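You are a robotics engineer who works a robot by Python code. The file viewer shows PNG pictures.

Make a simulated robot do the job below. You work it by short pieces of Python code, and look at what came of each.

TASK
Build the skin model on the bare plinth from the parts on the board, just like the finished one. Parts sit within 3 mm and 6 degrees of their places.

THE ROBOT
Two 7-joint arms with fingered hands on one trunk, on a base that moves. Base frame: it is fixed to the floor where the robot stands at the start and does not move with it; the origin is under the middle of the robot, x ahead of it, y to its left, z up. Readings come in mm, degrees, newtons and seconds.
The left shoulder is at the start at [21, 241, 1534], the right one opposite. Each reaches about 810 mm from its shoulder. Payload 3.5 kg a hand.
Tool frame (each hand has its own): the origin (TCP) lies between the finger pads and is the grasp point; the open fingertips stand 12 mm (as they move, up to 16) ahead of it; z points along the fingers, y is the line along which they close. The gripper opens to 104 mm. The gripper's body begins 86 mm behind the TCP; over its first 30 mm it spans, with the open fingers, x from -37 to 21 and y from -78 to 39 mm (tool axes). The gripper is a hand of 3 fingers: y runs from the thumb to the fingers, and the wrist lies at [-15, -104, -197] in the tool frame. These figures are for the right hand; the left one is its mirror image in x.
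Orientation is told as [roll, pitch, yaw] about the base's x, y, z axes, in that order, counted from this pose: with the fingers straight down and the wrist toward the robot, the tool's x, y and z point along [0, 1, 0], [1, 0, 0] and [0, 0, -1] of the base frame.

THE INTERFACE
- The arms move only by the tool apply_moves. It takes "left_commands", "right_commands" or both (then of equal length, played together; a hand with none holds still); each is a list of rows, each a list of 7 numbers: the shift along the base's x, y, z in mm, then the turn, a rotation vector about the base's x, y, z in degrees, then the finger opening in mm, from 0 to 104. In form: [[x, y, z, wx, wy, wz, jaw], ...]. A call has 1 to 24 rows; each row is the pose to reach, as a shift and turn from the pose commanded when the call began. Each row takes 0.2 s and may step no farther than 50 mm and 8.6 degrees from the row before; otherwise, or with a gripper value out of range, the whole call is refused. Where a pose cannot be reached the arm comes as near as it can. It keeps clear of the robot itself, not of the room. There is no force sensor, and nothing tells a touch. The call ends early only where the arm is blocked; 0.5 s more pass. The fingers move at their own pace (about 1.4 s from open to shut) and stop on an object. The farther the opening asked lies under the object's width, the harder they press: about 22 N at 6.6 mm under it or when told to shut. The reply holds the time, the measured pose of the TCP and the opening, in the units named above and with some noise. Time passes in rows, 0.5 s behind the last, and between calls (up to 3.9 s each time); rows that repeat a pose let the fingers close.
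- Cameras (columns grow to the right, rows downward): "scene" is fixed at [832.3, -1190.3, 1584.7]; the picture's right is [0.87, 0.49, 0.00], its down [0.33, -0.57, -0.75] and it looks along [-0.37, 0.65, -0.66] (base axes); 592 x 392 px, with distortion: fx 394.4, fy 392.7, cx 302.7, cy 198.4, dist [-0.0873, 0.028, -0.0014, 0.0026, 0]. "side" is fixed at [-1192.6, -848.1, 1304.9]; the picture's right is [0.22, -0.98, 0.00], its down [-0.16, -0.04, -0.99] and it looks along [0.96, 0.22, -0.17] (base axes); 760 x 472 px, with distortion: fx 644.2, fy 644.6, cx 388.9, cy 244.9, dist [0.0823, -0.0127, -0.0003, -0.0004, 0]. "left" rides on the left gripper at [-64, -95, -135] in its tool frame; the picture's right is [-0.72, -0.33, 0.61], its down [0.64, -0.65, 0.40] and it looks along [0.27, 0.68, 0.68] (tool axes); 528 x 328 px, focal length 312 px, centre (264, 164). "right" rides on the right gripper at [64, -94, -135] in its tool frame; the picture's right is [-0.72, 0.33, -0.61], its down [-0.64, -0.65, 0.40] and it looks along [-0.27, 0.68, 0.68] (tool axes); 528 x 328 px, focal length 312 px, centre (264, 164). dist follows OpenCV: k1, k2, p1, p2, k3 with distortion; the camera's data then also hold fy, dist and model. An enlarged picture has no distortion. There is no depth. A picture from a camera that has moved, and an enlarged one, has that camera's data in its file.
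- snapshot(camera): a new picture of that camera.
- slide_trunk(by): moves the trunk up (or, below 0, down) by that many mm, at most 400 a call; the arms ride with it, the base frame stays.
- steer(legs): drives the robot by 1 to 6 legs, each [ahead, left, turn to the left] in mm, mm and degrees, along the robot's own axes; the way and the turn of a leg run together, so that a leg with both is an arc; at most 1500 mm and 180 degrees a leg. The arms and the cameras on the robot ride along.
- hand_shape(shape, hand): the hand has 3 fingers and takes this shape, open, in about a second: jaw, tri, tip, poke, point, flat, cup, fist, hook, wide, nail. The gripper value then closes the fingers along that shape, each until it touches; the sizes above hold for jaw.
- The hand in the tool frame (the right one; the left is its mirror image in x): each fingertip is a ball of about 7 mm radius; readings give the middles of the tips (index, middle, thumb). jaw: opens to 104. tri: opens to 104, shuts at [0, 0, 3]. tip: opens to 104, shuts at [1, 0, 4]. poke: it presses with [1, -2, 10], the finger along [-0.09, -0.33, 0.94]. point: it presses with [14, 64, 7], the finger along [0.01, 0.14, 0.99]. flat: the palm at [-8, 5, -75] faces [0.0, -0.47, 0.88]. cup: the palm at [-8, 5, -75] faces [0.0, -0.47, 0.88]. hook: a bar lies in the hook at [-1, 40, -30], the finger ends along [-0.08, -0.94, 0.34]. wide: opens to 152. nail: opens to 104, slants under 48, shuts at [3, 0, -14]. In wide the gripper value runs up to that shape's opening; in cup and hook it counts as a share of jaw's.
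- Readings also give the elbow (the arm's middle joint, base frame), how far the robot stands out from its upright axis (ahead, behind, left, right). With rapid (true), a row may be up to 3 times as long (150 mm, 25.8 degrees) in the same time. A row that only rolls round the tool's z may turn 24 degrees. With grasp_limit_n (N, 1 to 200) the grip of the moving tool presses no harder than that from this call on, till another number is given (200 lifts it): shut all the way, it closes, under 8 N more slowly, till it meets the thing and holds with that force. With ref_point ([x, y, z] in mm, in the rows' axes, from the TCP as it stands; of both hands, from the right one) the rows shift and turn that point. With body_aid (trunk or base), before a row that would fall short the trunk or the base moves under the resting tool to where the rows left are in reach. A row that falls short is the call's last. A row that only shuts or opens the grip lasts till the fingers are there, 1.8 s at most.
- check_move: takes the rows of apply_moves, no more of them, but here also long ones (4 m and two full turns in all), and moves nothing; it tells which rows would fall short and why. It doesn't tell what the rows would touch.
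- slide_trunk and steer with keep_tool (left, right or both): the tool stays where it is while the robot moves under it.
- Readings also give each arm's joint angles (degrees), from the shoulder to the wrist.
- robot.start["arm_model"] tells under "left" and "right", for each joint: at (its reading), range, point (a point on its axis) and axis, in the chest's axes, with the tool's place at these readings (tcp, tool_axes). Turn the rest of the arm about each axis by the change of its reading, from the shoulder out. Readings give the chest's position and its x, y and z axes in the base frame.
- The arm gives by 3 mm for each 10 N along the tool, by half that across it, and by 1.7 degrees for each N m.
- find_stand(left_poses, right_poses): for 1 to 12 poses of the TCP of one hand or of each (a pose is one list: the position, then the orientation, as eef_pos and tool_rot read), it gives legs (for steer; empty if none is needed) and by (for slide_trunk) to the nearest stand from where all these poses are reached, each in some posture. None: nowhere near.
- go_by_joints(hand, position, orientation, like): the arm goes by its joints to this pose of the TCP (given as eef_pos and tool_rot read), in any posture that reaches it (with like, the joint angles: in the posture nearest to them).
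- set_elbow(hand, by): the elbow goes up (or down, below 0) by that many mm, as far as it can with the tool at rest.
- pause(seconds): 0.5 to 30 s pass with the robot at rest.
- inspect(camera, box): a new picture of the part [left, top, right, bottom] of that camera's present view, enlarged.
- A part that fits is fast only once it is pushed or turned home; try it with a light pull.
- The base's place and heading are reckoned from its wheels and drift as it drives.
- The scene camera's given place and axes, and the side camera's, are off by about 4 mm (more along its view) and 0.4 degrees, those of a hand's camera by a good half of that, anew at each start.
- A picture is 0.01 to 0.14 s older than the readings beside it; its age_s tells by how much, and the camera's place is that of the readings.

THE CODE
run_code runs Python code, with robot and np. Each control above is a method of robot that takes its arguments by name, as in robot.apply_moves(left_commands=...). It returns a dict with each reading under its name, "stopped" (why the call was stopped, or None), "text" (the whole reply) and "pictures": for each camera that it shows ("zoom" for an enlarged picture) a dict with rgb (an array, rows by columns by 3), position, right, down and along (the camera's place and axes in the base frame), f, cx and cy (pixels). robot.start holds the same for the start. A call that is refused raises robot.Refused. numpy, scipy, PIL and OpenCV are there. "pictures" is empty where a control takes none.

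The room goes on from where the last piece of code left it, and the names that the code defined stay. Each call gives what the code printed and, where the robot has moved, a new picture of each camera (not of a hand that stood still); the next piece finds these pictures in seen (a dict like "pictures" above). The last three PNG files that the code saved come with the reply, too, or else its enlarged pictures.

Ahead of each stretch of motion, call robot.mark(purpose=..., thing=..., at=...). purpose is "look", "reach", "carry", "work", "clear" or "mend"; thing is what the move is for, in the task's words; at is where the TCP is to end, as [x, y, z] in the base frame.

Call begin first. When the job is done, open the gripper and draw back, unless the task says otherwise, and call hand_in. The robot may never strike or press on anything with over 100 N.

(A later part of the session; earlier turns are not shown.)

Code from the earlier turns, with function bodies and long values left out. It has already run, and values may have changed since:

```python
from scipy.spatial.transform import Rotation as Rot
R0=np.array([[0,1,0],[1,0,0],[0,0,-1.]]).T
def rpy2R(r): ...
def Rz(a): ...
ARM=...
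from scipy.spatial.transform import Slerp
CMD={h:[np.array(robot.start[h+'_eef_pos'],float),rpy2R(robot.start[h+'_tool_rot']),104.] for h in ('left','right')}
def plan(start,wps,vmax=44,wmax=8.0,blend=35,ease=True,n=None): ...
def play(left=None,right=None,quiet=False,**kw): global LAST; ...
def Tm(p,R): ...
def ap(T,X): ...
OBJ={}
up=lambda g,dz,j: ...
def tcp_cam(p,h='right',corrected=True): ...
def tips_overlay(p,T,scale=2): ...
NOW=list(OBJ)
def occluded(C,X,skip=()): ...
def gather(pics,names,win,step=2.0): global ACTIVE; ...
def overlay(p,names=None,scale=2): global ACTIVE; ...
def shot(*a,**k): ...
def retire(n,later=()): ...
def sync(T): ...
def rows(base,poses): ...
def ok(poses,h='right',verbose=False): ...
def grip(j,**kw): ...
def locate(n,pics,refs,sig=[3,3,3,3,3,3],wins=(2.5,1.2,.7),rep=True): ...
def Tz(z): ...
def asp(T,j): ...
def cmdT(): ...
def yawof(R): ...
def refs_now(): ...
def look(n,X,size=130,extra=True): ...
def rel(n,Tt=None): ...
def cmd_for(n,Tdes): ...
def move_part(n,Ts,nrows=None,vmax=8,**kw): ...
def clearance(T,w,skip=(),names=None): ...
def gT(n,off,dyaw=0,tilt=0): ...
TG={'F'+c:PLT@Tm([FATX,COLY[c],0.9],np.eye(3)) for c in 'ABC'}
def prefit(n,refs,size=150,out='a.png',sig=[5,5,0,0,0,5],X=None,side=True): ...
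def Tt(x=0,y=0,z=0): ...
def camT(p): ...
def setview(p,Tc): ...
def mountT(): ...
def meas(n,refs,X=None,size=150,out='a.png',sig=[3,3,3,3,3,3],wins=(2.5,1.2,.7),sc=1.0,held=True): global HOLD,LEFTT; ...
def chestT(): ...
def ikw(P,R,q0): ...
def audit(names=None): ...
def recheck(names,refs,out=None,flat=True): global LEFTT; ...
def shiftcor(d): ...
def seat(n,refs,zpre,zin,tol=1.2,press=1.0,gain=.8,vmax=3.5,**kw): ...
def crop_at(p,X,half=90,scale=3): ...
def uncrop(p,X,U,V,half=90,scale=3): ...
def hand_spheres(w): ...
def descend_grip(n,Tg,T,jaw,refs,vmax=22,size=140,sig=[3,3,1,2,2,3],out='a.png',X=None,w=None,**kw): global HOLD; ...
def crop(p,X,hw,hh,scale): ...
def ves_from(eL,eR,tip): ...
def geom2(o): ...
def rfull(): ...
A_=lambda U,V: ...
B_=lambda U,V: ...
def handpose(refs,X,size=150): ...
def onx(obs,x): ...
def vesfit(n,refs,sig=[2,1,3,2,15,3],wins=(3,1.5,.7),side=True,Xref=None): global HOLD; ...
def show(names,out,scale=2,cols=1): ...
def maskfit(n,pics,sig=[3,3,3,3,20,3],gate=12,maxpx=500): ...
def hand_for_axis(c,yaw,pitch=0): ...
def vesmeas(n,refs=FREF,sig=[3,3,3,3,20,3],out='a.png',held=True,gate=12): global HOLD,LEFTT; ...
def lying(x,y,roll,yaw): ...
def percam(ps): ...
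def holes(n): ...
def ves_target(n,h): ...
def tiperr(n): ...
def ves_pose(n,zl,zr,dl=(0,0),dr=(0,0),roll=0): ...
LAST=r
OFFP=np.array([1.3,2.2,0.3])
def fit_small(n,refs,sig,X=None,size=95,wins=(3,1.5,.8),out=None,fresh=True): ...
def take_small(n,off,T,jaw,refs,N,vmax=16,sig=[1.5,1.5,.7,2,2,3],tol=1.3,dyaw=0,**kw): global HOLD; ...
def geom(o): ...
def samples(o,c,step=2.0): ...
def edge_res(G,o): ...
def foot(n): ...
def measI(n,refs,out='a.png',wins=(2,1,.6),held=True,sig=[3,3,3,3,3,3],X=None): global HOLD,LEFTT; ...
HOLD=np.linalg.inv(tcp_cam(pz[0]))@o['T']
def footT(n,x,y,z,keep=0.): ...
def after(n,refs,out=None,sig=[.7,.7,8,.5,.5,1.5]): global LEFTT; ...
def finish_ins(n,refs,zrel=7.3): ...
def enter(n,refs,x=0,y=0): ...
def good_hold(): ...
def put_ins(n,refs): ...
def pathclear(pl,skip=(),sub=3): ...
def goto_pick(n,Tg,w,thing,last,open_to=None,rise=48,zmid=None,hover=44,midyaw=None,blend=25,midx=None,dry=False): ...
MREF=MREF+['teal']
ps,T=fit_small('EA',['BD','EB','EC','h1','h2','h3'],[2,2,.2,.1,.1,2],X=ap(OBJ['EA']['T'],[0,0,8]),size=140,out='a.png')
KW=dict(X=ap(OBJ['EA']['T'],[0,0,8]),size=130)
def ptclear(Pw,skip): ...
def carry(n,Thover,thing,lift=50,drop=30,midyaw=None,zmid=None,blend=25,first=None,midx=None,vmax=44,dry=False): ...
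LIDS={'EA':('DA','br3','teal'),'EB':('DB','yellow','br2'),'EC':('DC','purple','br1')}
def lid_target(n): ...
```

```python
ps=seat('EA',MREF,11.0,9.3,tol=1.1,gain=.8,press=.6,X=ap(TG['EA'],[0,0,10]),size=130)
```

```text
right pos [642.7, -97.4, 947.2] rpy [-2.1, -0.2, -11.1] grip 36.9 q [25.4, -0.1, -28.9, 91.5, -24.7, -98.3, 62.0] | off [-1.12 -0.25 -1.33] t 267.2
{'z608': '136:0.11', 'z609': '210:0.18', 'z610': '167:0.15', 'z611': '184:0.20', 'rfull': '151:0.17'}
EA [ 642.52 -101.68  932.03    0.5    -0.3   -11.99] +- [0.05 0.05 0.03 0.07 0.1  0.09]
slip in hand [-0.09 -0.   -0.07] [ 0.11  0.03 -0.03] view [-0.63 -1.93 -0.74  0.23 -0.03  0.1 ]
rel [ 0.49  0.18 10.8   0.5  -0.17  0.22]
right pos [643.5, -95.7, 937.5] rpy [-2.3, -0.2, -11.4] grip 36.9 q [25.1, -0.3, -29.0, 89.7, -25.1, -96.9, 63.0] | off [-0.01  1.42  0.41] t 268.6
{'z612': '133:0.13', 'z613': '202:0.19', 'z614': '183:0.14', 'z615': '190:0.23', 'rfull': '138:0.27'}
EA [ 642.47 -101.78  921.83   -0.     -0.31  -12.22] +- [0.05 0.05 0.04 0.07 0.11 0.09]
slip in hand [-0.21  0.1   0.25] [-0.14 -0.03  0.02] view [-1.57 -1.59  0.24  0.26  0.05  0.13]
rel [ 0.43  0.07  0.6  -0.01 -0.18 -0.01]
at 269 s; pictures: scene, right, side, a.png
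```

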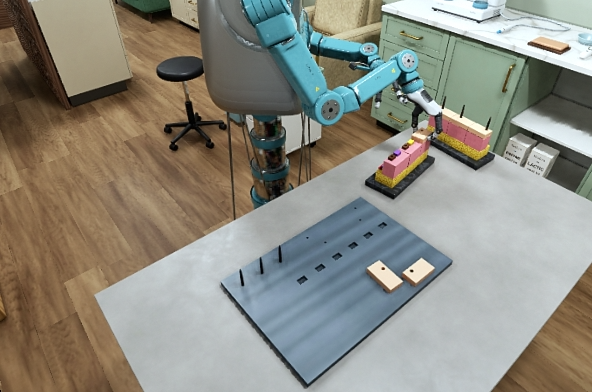

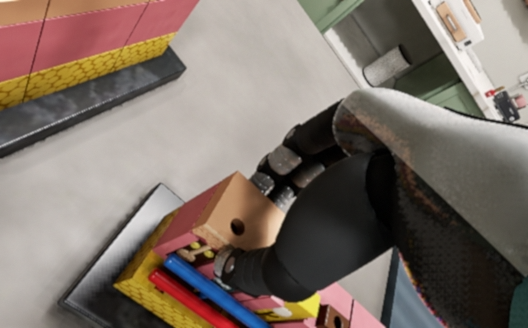

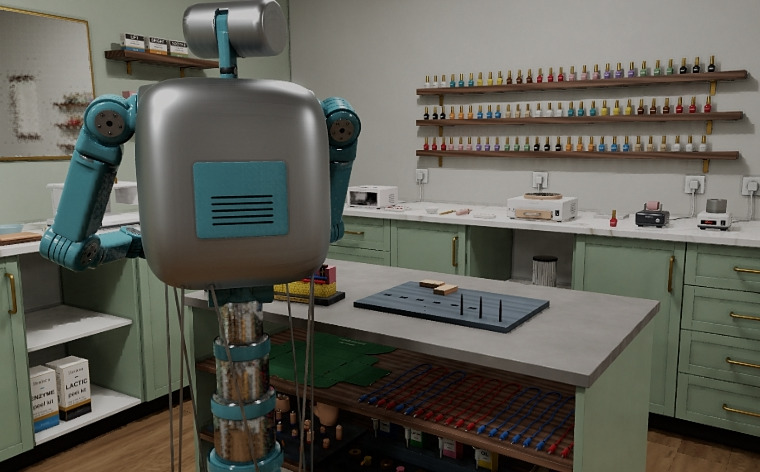

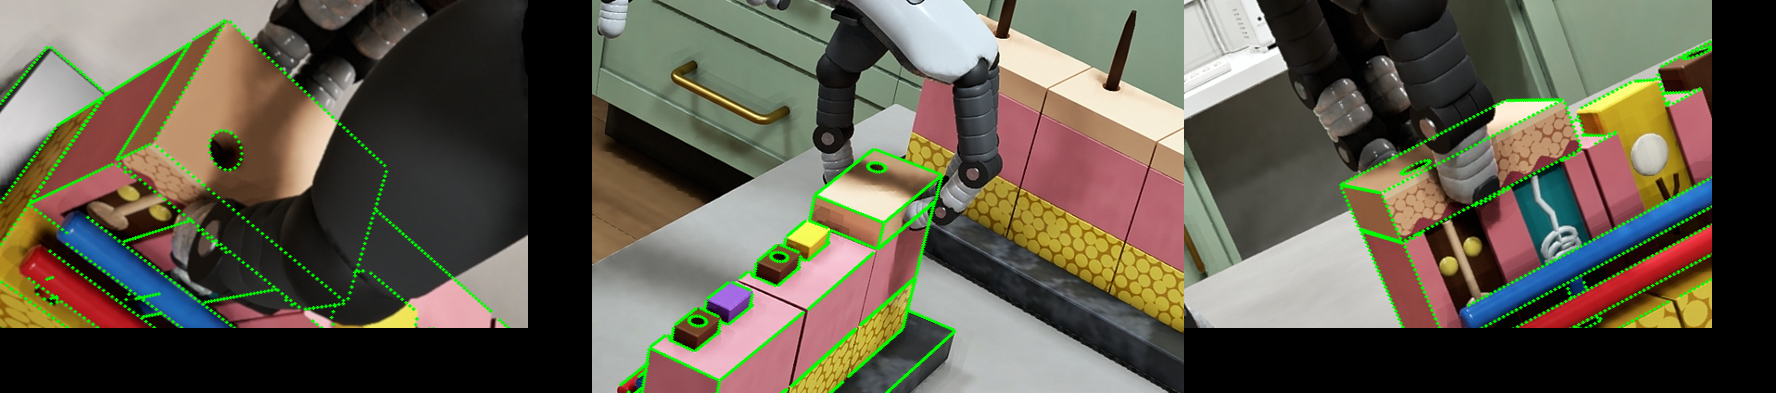

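```python
r=goto_pick('EB',gT('EB',[0.5,2.5,16.3]),54,'middle epidermis lid','narrow epidermis lid',open_to=54,rise=32,hover=34,zmid=960)
MREF=[m for m in MREF if m not in('br3','teal')]
recheck(['EA'],MREF,out='b.png',flat=False); MREF=MREF+['EA']
ps,T=fit_small('EB',['BD','EC'],[2,2,.2,.1,.1,2],X=ap(OBJ['EB']['T'],[0,0,8]),size=140,out='a.png')
```

```text
path clearance {}
right pos [787.4, -548.1, 882.3] rpy [0.1, 0.3, -21.4] grip 53.2 q [2.5, 37.8, 16.6, 77.4, 15.3, -58.9, 36.6] | off [-0.78  0.12 -0.68] t 273.3
placed EA [ 0.4  -0.14  0.05 -0.08 -0.13  0.03]
{'z616': '1852:0.22', 'z617': '797:0.17', 'z618': '573:0.10'}
{'z619': '249:0.07', 'z620': '709:0.12', 'z621': '1083:0.13', 'rfull': '441:0.24'}
EB moved [ 0.07  0.05 -0.17 -0.05  0.08  0.07] | tcp-cmd [ 0.76  1.97 -0.92] view [-0.   -0.85  0.96  0.13 -0.11  0.13]
at 273 s; pictures: scene, right, side, b.png, a.png
```

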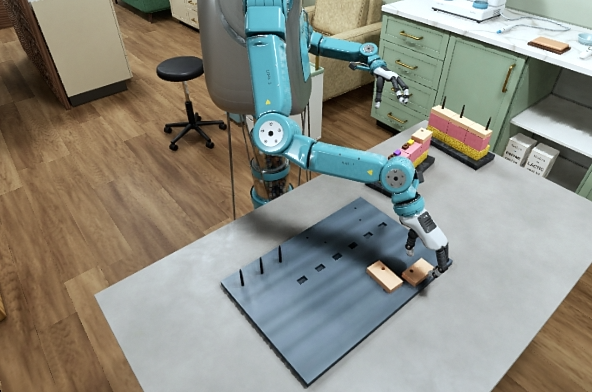

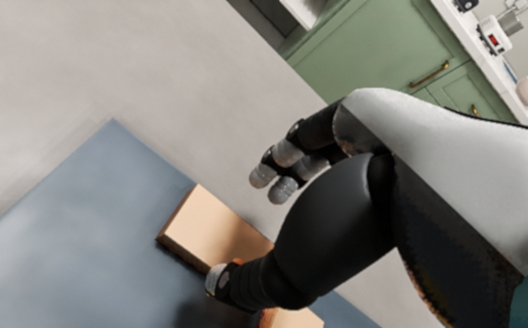

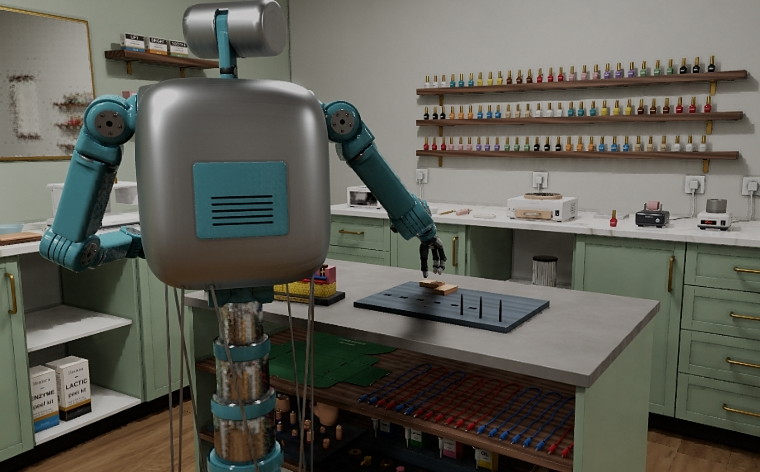

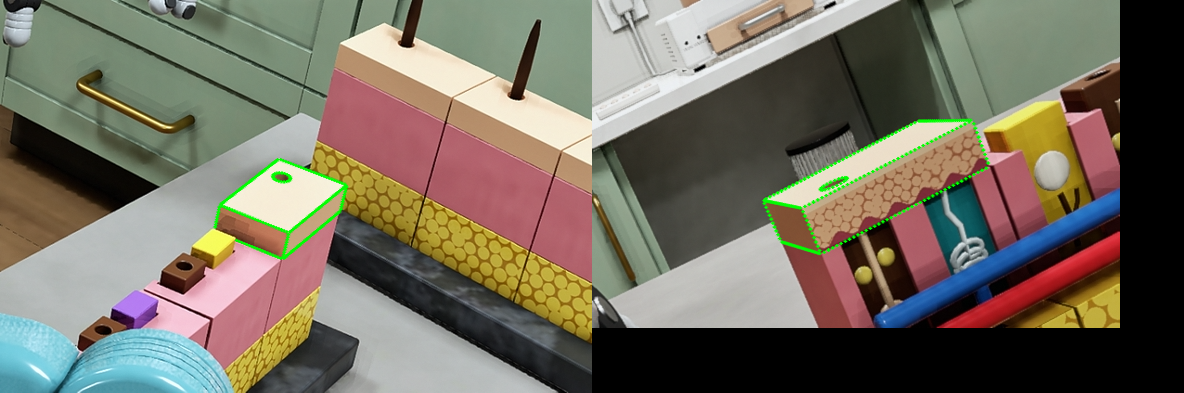

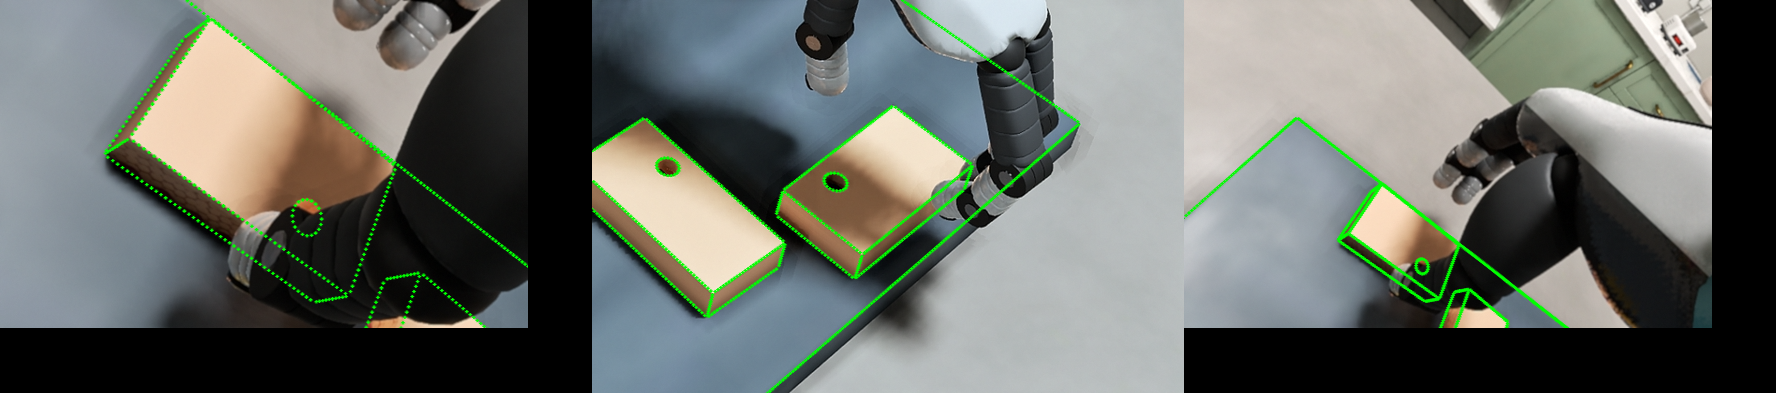

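```python
def good_lid():
    e=Rot.from_matrix(R0@HOLD[:3,:3]).as_euler('xyz',degrees=True)
    return abs(HOLD[1,3])<3.5 and abs(HOLD[2,3]-15.7)<2 and np.abs(e).max()<3 and 33<LAST['right_grip_width']<40
ps=take_small('EB',[0.5,2.5,16.3],T,28,['BD','EC'],10,vmax=18,sig=[2,2,1,1,2,3],X=ap(OBJ['EB']['T'],[0,0,8]),size=130)
if ps is not None and good_lid():
    lid_target('EB')
    r=carry('EB',TG['EB']@Tt(.5,-5,17),'middle epidermis lid',lift=50,drop=14,first=[4,14])
    ps=meas('EB',MREF,X=ap(TG['EB'],[0,0,12]),size=130,out='b.png')
```

```text
{'z622': '177:0.04', 'z623': '728:0.10', 'z624': '1039:0.13', 'rfull': '385:0.14'}
EB moved [ 0.02 -0.07  0.06 -0.05  0.02 -0.06] | tcp-cmd [ 1.43  1.88 -0.78] view [-0.09 -0.4  -0.65  0.09 -0.07  0.03]
before closing, tcp-want [ 0.66 -0.09  0.15]
right pos [787.6, -549.9, 849.9] rpy [-0.3, -0.2, -21.4] grip 36.7 q [4.1, 35.9, 15.0, 70.8, 12.9, -52.7, 36.5] | off [0.09 0.22 0.16] t 275.8
[[6.1, 23.9, 3.7], [-11.2, 26.0, 3.6], [-1.0, -25.6, 2.9]]
{'z625': '170:0.04', 'z626': '686:0.12', 'z627': '1040:0.13', 'rfull': '386:0.15'}
EB moved [ 0.97 -0.23  0.27 -0.14  0.51 -0.15] | tcp-cmd [ 1.34  2.08 -0.4 ] view [-0.19 -0.49 -0.99  0.06 -0.02  0.06]
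hold [-2.7  -0.05 16.51] [-0.06  0.84 -0.18]
EB inserts off [-0.11  0.59 56.22]
part clearance {'EA': 8.1, 'purple': 10.9, 'yellow': 8.5, 'br2': 8.4} hand {}
right pos [627.3, -172.3, 954.6] rpy [0.1, -0.6, -11.7] grip 36.2 q [14.6, 9.5, -25.2, 110.6, -21.0, -100.9, 59.9] | off [ 0.6  -0.38  0.21] t 279.1
{'z628': '132:0.09', 'z629': '205:0.12', 'z630': '180:0.15', 'z631': '86:0.27', 'rfull': '143:0.17'}
EB [ 627.25 -172.29  939.07   -1.27    0.35  -11.76] +- [0.04 0.05 0.03 0.06 0.1  0.07]
slip in hand [-0.3  -0.15 -0.02] [-1.42  0.39 -0.09] view [-1.32 -0.37 -0.21  0.28  0.05  0.11]
rel [ 0.09 -5.02 17.9  -1.44  0.3  -0.23]
at 279 s; pictures: scene, right, side, a.png, b.png
```

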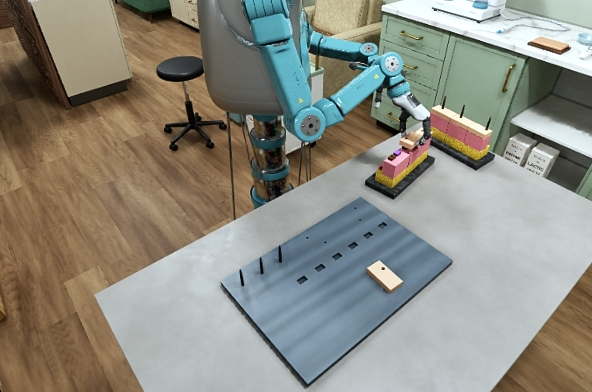

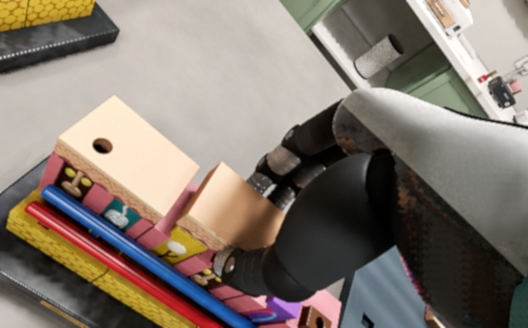

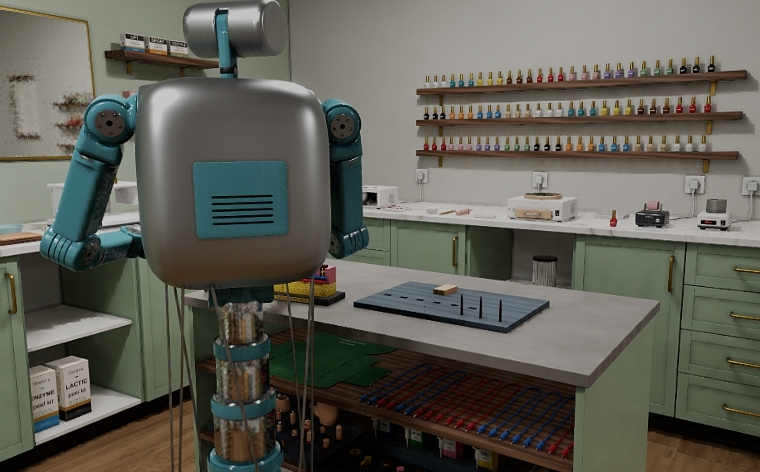

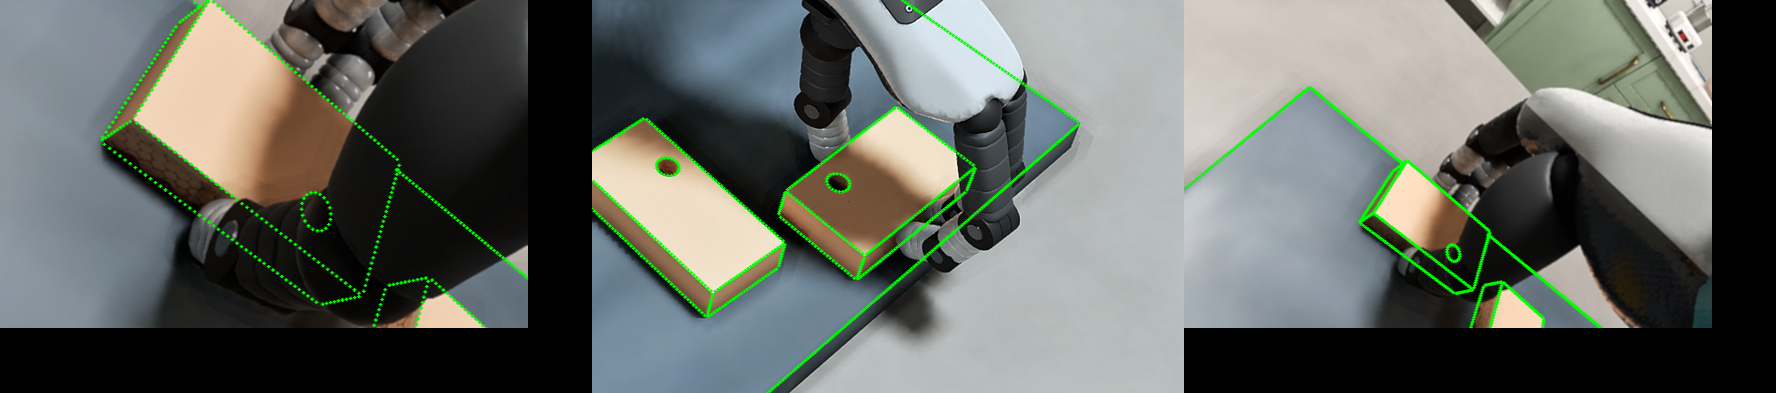

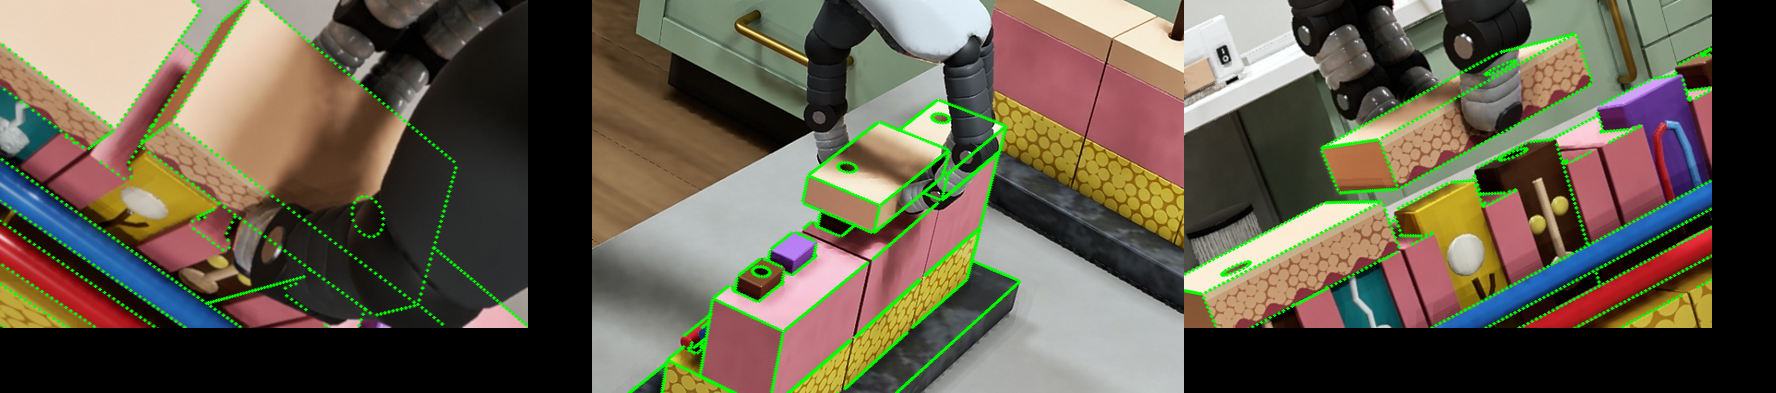

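```python
print(ap(np.linalg.inv(OBJ['EA']['T']),TG['EB'][:3,3]))
ps=seat('EB',MREF,11.0,9.3,tol=1.3,gain=.82,press=.6,X=ap(TG['EB'],[0,0,10]),size=130)
```

```text
[ -0.11 -66.84  -0.18]
right pos [627.4, -168.0, 948.2] rpy [1.4, -0.8, -11.0] grip 36.2 q [13.6, 9.5, -25.2, 110.1, -20.8, -98.2, 60.8] | off [0.07 0.15 0.7 ] t 280.0
{'z632': '90:0.08', 'z633': '205:0.16', 'z634': '129:0.12', 'z635': '76:0.20', 'rfull': '116:0.14'}
EB [ 627.51 -168.25  931.91    0.01   -0.05  -11.32] +- [0.05 0.07 0.03 0.07 0.1  0.08]
slip in hand [-0.13  0.03 -0.04] [-0.01 -0.08 -0.17] view [-1.36 -1.74 -0.05  0.3   0.12  0.12]
rel [-0.47 -1.03 10.72 -0.16 -0.1   0.21]
right pos [627.6, -168.4, 937.1] rpy [1.4, -0.9, -11.1] grip 36.2 q [14.7, 12.6, -28.4, 108.4, -18.3, -97.5, 65.3] | off [-0.28 -1.    0.92] t 281.2
{'z636': '67:0.11', 'z637': '193:0.09', 'z638': '96:0.09', 'z639': '69:0.12', 'rfull': '75:0.18'}
EB [ 628.42 -167.28  921.23    0.16    0.01  -11.22] +- [0.04 0.11 0.04 0.09 0.1  0.1 ]
slip in hand [-0.11  0.02  0.41] [0.15 0.07 0.19] view [-0.61 -0.39 -0.53  0.27  0.19  0.07]
rel [ 0.25  0.06  0.04 -0.   -0.04  0.31]
at 281 s; pictures: scene, right, side, a.png
```

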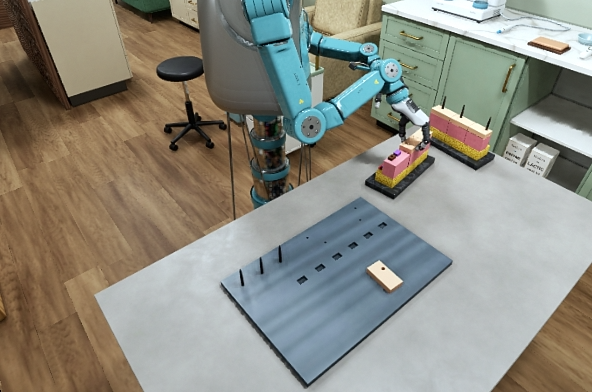

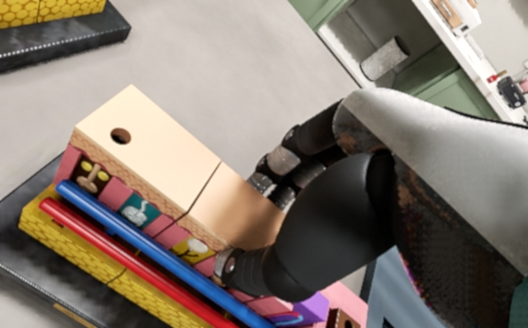

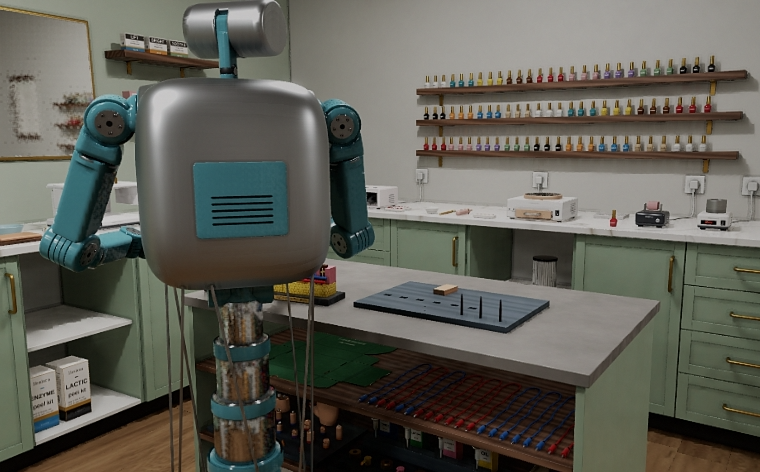

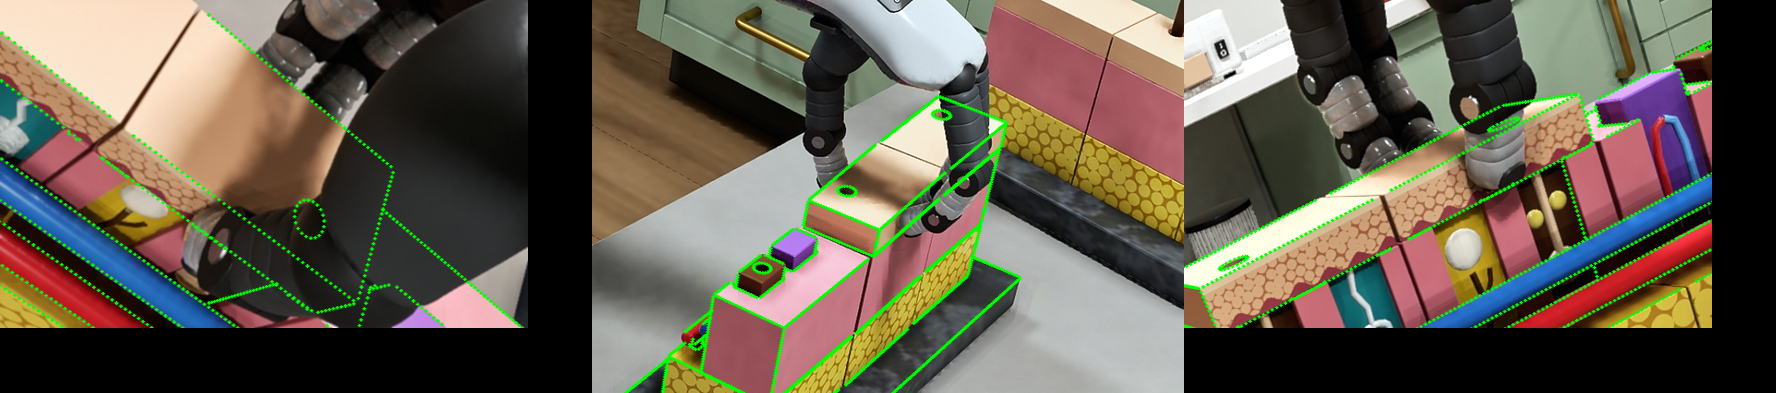

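```python
r=goto_pick('EC',gT('EC',[0.5,2.5,16.3]),54,'wide epidermis lid','middle epidermis lid',open_to=54,rise=32,hover=34,zmid=960)
MREF=[m for m in MREF if m not in('br2','yellow')]
recheck(['EB','EA'],[m for m in MREF if m!='EA'],out='b.png',flat=False); MREF=MREF+['EB']
ps,T=fit_small('EC',['BD','h1','h2','h3'],[2,2,.2,.1,.1,2],X=ap(OBJ['EC']['T'],[0,0,8]),size=140,out='a.png')
```

```text
path clearance {}
right pos [723.6, -603.2, 883.9] rpy [0.0, -0.1, -114.3] grip 53.1 q [28.9, 24.0, 34.0, 55.4, -33.3, -98.6, 100.9] | off [0.57 0.32 0.92] t 286.4
placed EB [ 0.47  0.13 -0.07 -0.25 -0.31  0.24]
placed EA [ 0.26  0.35 -0.15 -0.2  -0.2   0.29]
{'z640': '1881:0.19', 'z641': '641:0.16', 'z642': '591:0.09'}
{'z643': '190:0.04', 'z644': '356:0.18', 'z645': '1105:0.06', 'rfull': '755:0.25'}
EC moved [ 0.16 -0.04  0.06 -0.1  -0.03 -0.24] | tcp-cmd [ 1.72  0.44 -0.63] view [-1.29 -0.12 -0.28 -0.08  0.04  0.17]
at 286 s; pictures: scene, right, side, b.png, a.png
```

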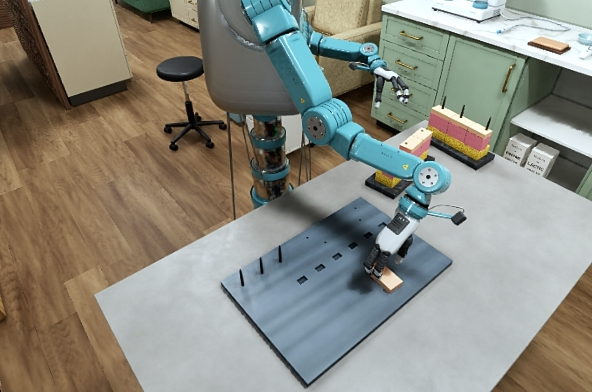

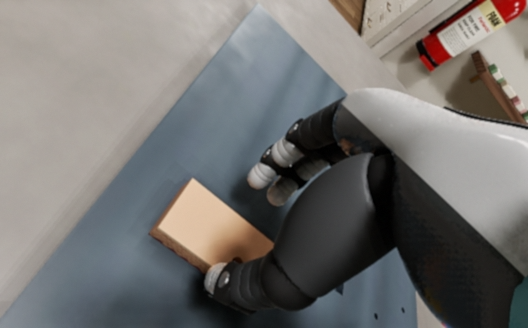

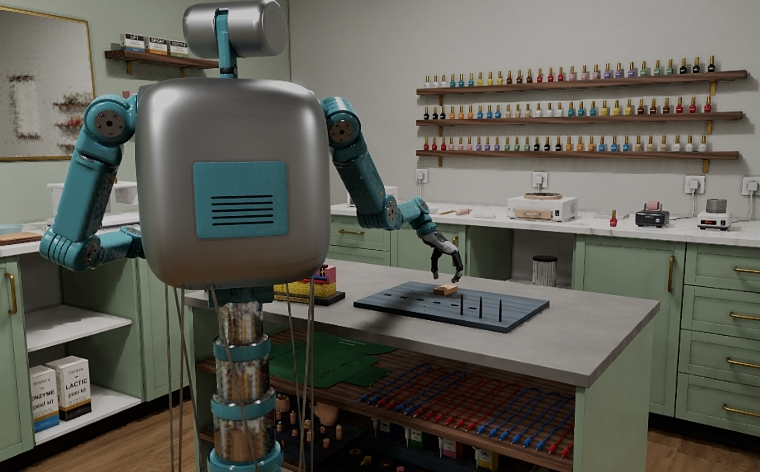

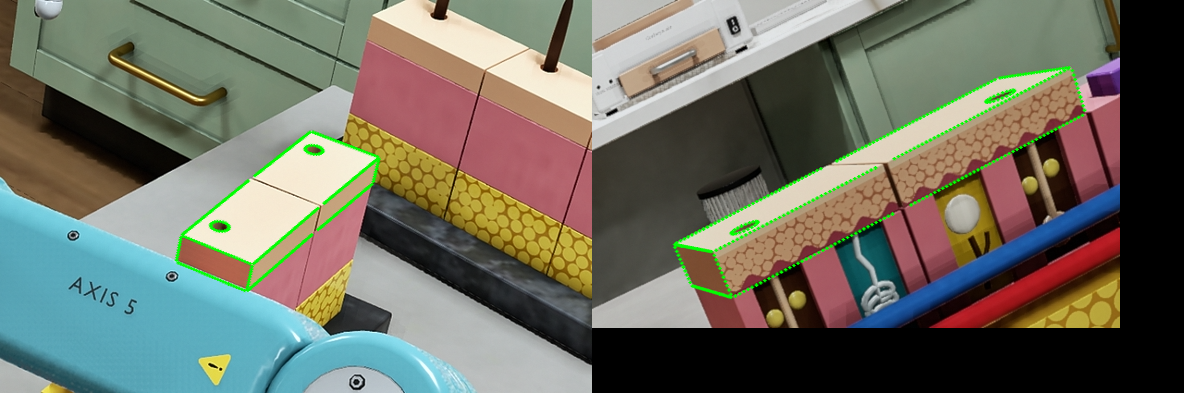

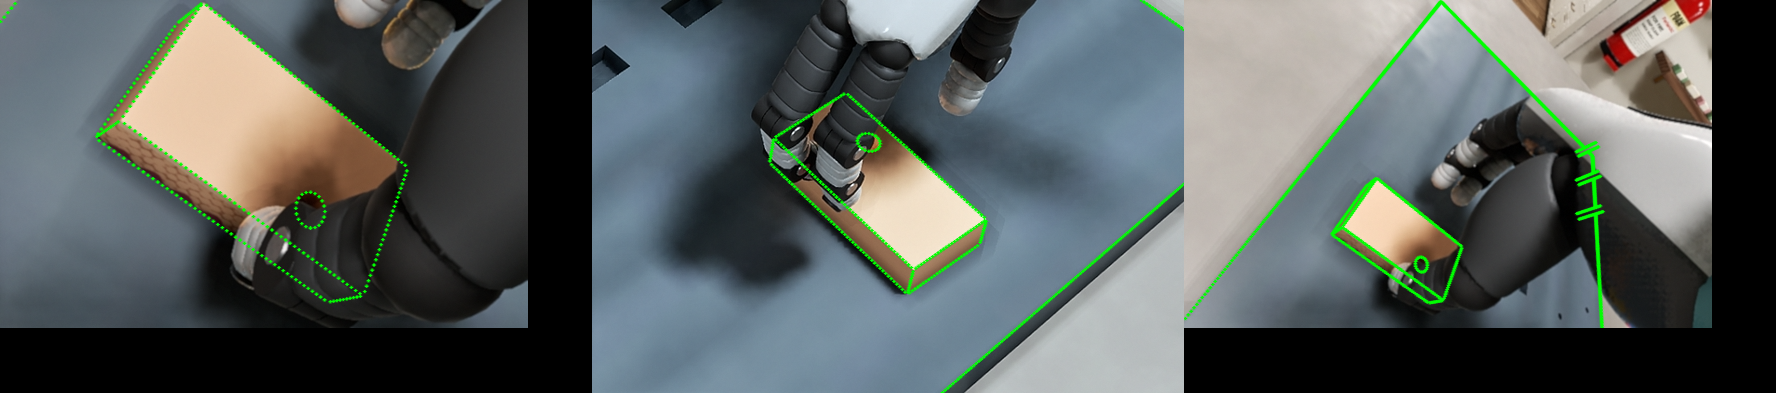

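```python
ps=take_small('EC',[0.3,2.5,16.3],T,28,['BD'],10,vmax=18,sig=[2,2,1,1,2,3],X=ap(OBJ['EC']['T'],[0,0,8]),size=130)
if ps is not None and good_lid():
    lid_target('EC')
    r=carry('EC',TG['EC']@Tt(.5,-4,16),'wide epidermis lid',lift=50,drop=14,first=[4,14])
    ps=meas('EC',MREF,X=ap(TG['EC'],[0,0,12]),size=130,out='b.png')
    print(ap(np.linalg.inv(OBJ['EB']['T']),TG['EC'][:3,3]))
```

```text
{'z646': '147:0.05', 'z647': '312:0.10', 'z648': '793:0.12', 'rfull': '606:0.19'}
EC moved [-0.14  0.07 -0.13 -0.01 -0.01  0.1 ] | tcp-cmd [ 0.63  0.17 -0.47] view [-0.3   0.31  0.6   0.15  0.01  0.05]
before closing, tcp-want [-1.1  -0.27  0.15]
right pos [722.7, -604.4, 849.9] rpy [0.2, 0.3, -114.5] grip 37.8 q [29.6, 24.1, 34.2, 47.7, -33.0, -92.1, 104.8] | off [ 1.13 -0.56  0.24] t 288.7
[[5.9, 25.7, 4.4], [-10.3, 25.8, 2.9], [0.0, -25.0, 1.8]]
{'z649': '150:0.09', 'z650': '307:0.10', 'z651': '797:0.12', 'rfull': '570:0.21'}
EC moved [-0.2  -0.68  0.27  0.23  0.35  0.09] | tcp-cmd [ 0.82  0.59 -0.5 ] view [-0.38 -0.01 -0.    0.08  0.04 -0.03]
hold [-1.74  0.2  16.27] [-0.04  0.16 -0.12]
EC inserts off [-0.05  0.29 56.32]
part clearance {'EB': 8.3, 'purple': 7.4, 'br1': 7.4} hand {}
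right pos [610.7, -244.7, 952.6] rpy [0.0, -0.1, -12.8] grip 35.8 q [2.3, 12.1, -14.9, 122.8, -20.2, -98.9, 53.4] | off [ 0.53  1.42 -0.47] t 292.8
{'z652': '124:0.04', 'z653': '220:0.19', 'z654': '200:0.16', 'rfull': '153:0.17'}
EC [ 611.03 -245.09  937.06   -1.03   -0.39  -12.78] +- [0.04 0.05 0.03 0.06 0.09 0.07]
slip in hand [-0.38 -0.44 -0.59] [-1.05 -0.15  0.1 ] view [-0.55 -1.4  -1.34  0.22  0.07  0.14]
rel [ 0.07 -3.55 15.97 -1.17 -0.32  0.05]
[ -1.99 -76.19  -0.13]
at 293 s; pictures: scene, right, side, a.png, b.png
```

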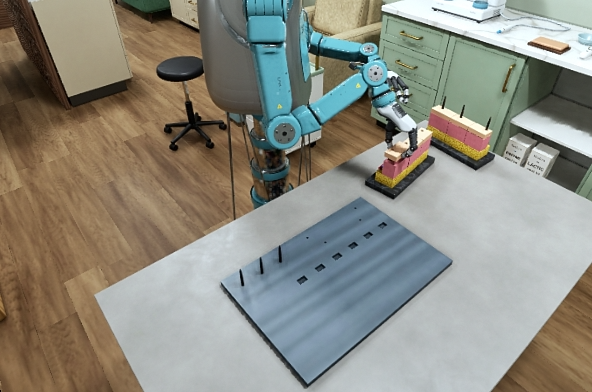

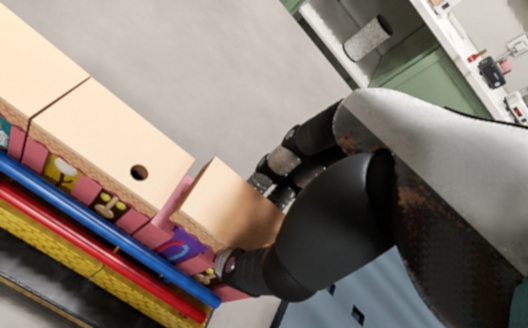

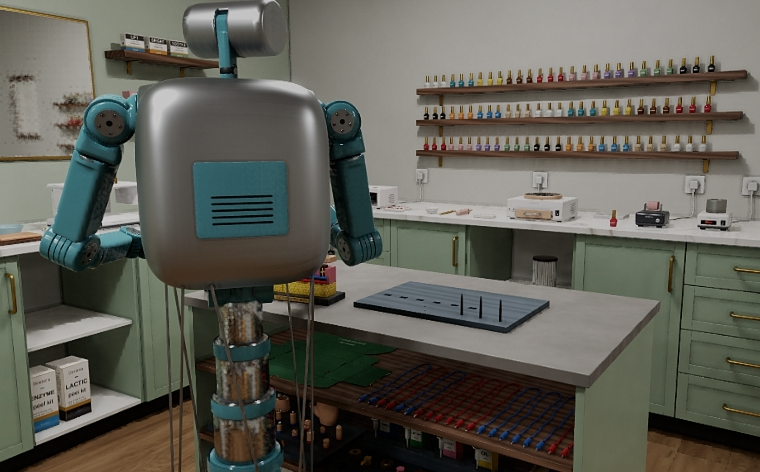

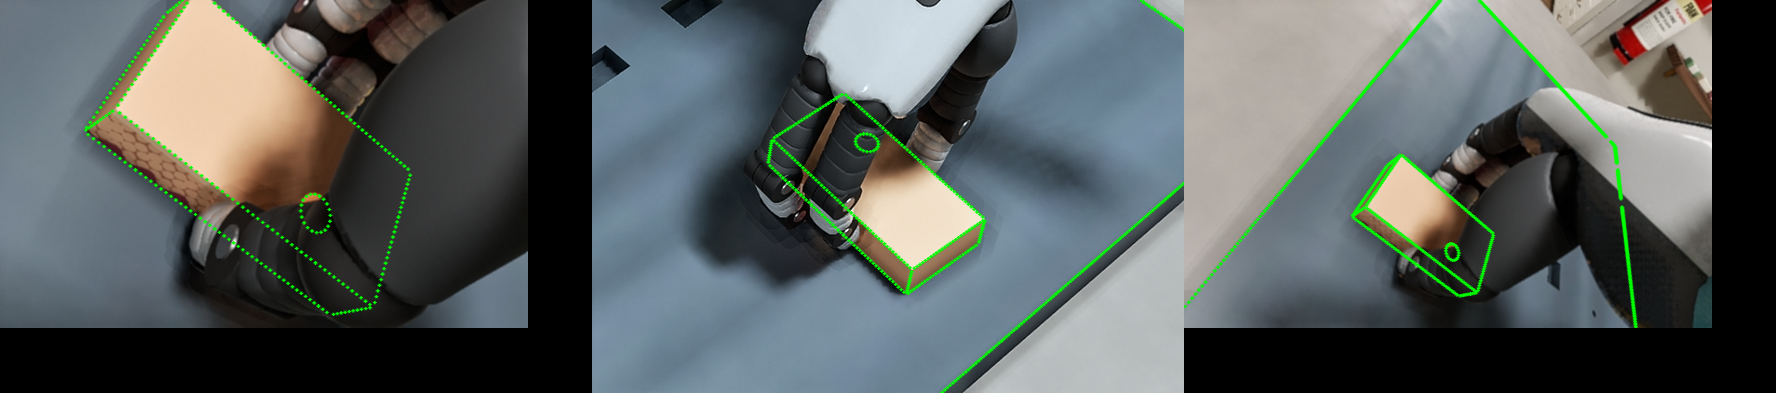

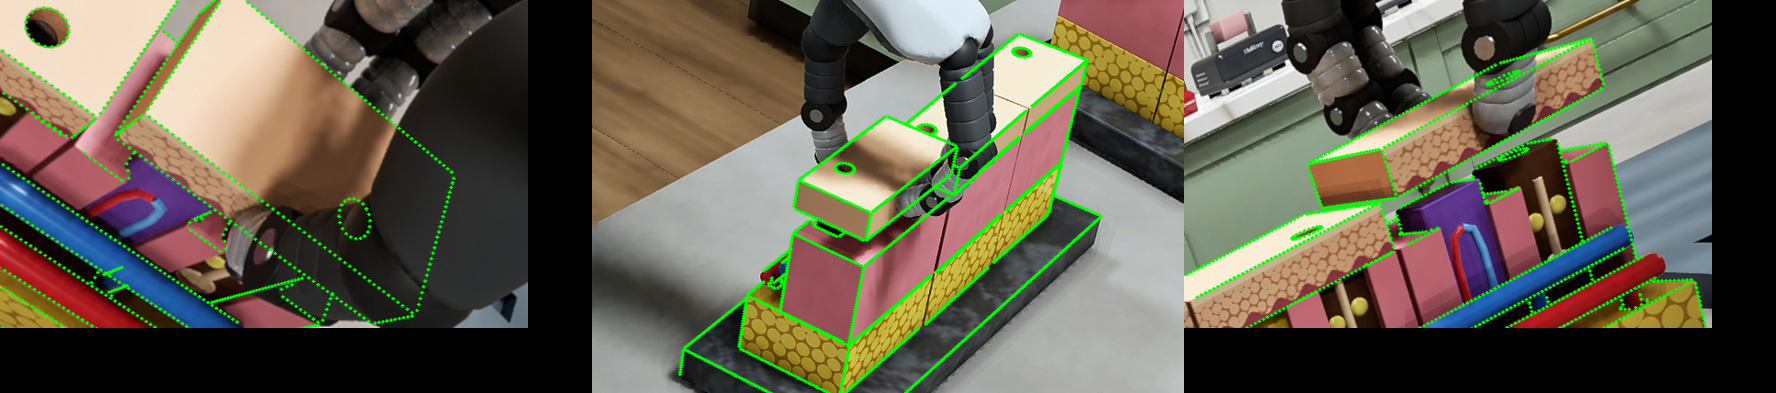

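```python
ps=seat('EC',MREF,11.0,9.3,tol=1.3,gain=.85,press=.6,X=ap(TG['EC'],[0,0,10]),size=130)
```

```text
right pos [610.5, -243.6, 947.9] rpy [1.1, 0.2, -12.9] grip 35.8 q [1.8, 11.9, -14.4, 122.2, -19.5, -97.2, 54.1] | off [-0.31 -0.15 -0.18] t 293.5
{'z656': '96:0.05', 'z657': '216:0.16', 'z658': '165:0.14', 'rfull': '150:0.16'}
EC [ 611.84 -242.62  931.94   -0.03   -0.21  -12.83] +- [0.05 0.06 0.03 0.07 0.1  0.07]
slip in hand [ 0.21 -0.05 -0.2 ] [-0.14 -0.13  0.01] view [-2.59 -0.94 -1.69  0.22  0.1  -0.01]
rel [ 0.3  -0.97 10.84 -0.17 -0.14 -0.  ]
right pos [610.8, -242.5, 937.5] rpy [1.2, 0.1, -12.8] grip 35.9 q [0.9, 11.7, -14.7, 120.5, -20.1, -95.0, 55.1] | off [0.01 0.11 0.86] t 294.8
{'z660': '81:0.05', 'z661': '200:0.11', 'z662': '122:0.10', 'rfull': '101:0.22'}
EC [ 610.75 -241.79  921.13    0.02   -0.11  -12.66] +- [0.05 0.08 0.04 0.08 0.1  0.09]
slip in hand [-0.13 -0.27  0.54] [0.11 0.1  0.19] view [-1.42 -0.67 -0.68  0.12  0.25  0.03]
rel [-0.96 -0.42  0.03 -0.12 -0.04  0.16]
at 295 s; pictures: scene, right, side, a.png
```

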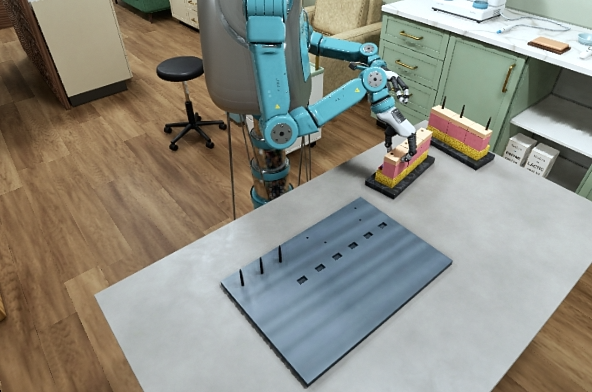

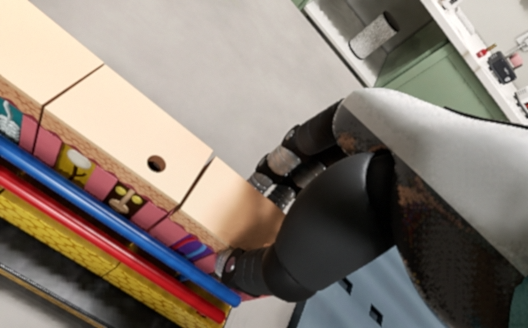

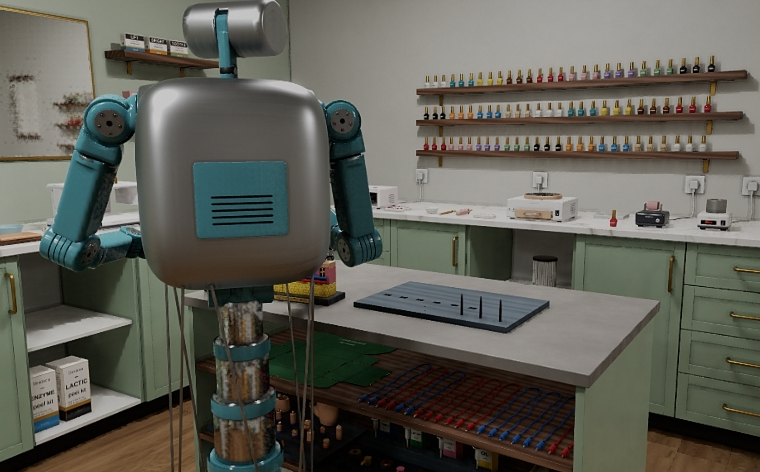

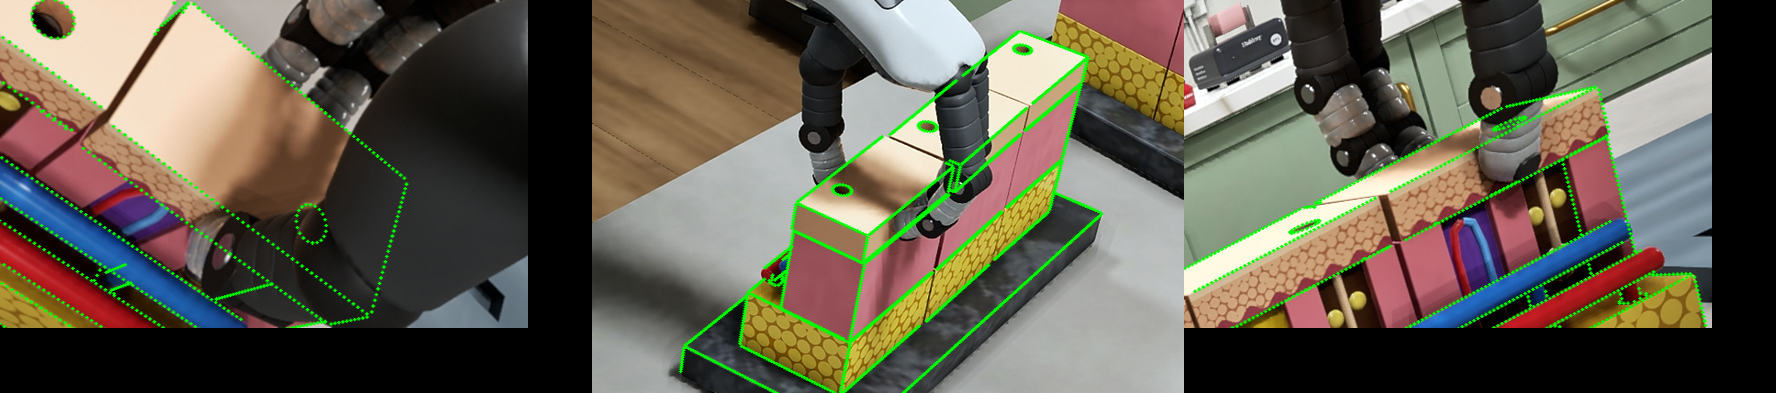

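```python
for n in('h1','h2','h3'):
    for yw in(-12,-25,-40):
        P=OBJ[n]['T'][:3,3]+[0,0,-27]
        print(n,yw,[np.round(ikw(P+[0,0,dz],rpy2R([0,0,yw]),np.array([-45,20,55,100,50,-50,0.]))[0]) for dz in(0,70)])
print(ARM['right']['rng'])
ps=[shot('scene',OBJ['h2']['T'][:3,3]+[0,0,-30],150),shot('side',OBJ['h2']['T'][:3,3]+[0,0,-30],170),shot('scene',ap(OBJ['MEB']['T'],[0,0,30]),220)]
show([overlay(p,['h1','h2','h3'],1.0) for p in ps],'a.png',1,3)
```

```text
h1 -12 [array([-33.,  -1.,  69., 106.,  48., -56., -27.]), array([-33.,  -1.,  76., 118.,  49., -70., -22.])]
h1 -25 [array([-34.,  -3.,  65., 110.,  35., -53.,  -6.]), array([-33.,  -3.,  73., 122.,  37., -68.,  -5.])]
h1 -40 [array([-35.,  -3.,  60., 113.,  19., -55.,  19.]), array([-33.,  -3.,  68., 125.,  23., -69.,  16.])]
h2 -12 [array([-32.,   2.,  77.,  97.,  55., -60., -38.]), array([-32.,   3.,  84., 108.,  55., -72., -31.])]
h2 -25 [array([-31.,  -1.,  75., 102.,  44., -56., -20.]), array([-31.,   0.,  82., 113.,  44., -69., -16.])]
h2 -40 [array([-31.,  -2.,  71., 106.,  29., -55.,   4.]), array([-30.,  -2.,  79., 117.,  31., -69.,   4.])]
h3 -12 [array([-32.,   8.,  83.,  85.,  62., -62., -47.]), array([-33.,   8.,  89.,  97.,  60., -73., -40.])]
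h3 -25 [array([-31.,   4.,  82.,  91.,  51., -57., -31.]), array([-31.,   5.,  89., 103.,  50., -70., -25.])]
h3 -40 [array([-29.,   2.,  80.,  96.,  37., -55.,  -8.]), array([-30.,   3.,  86., 108.,  38., -68.,  -6.])]
[[ -66.  170.]
 [ -23.  147.]
 [-147.  147.]
 [   2.  144.]
 [-164.  164.]
 [-115.  115.]
 [-172.  172.]]
at 295 s; pictures: a.png
```

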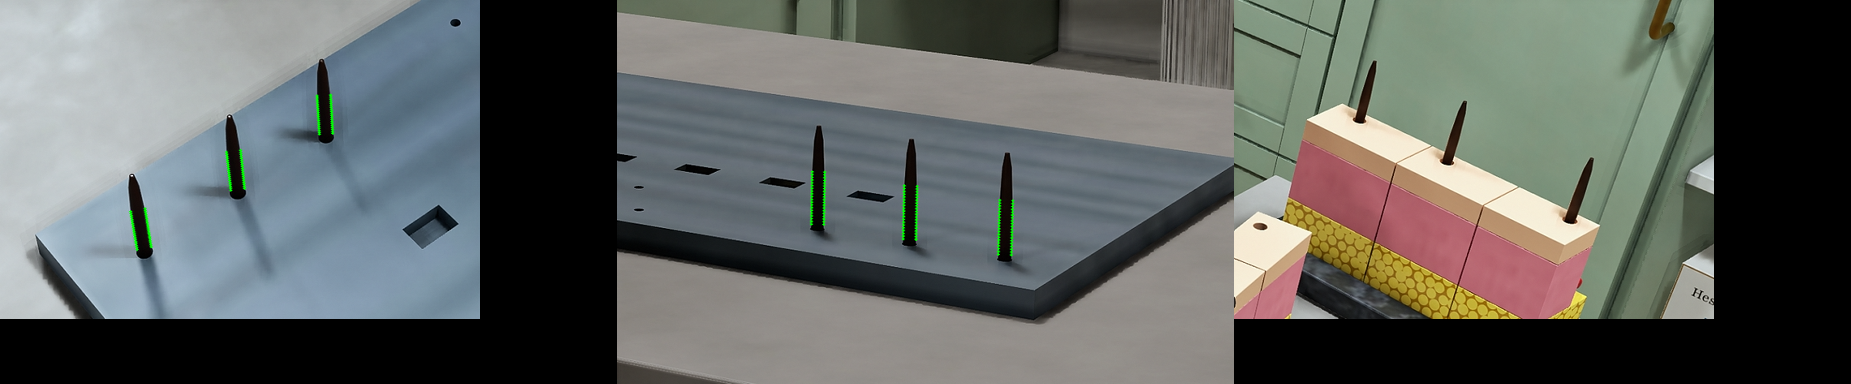

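```python
for n in('h1','h2','h3'): OBJ[n]['T']=Tm(OBJ[n]['T'][:3,3],Rz(-13))
OFFH=[0,-1,-27]
r=goto_pick('h1',gT('h1',OFFH),100,'first hair','wide epidermis lid',open_to=54,rise=32,hover=54,zmid=958,midx=590)
MREF=[m for m in MREF if m not in('br1','purple')]
recheck(['EC'],MREF,out='b.png',flat=False); MREF=MREF+['EC']
r=robot.hand_shape(shape='tip',hand='right'); LAST=r; CMD['right'][2]=104.
print(r['right_fingertips'],r['right_grip_width'],r['right_eef_pos'],r['right_tool_rot'],CMD['right'][0])
ps,T=fit_small('h1',['BD','h2','h3'],[1,1,.01,1,1,.01],X=ap(OBJ['h1']['T'],[0,0,-30]),size=110,out='a.png')
```

```text
path clearance {}
right pos [482.3, -678.9, 919.1] rpy [0.2, 0.0, -12.9] grip 96.7 q [-60.2, 12.0, 54.4, 115.1, 50.5, -40.9, 3.9] | off [ 1.05 -0.99 -0.18] t 299.3
placed EC [-0.73 -0.57  0.05 -0.22 -0.26  0.16]
{'z667': '1894:0.18', 'z668': '1613:0.17', 'z669': '526:0.10'}
[[0.6, 58.2, 2.7], [-8.8, -2.7, -46.2], [-0.8, -59.3, 2.3]] 99.0 [482.3, -678.5, 919.3] [0.2, 0.0, -12.9] [ 481.25 -677.91  919.28]
{'z670': '57:0.04', 'z671': '344:0.08', 'z672': '891:0.06', 'rfull': '435:0.17'}
h1 moved [-0.13  0.08 -0.    0.01 -0.03 -0.  ] | tcp-cmd [ 0.03  2.05 -0.08] view [ 0.23 -0.79  0.36  0.02  0.02  0.1 ]
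at 300 s; pictures: scene, right, side, b.png, a.png
```

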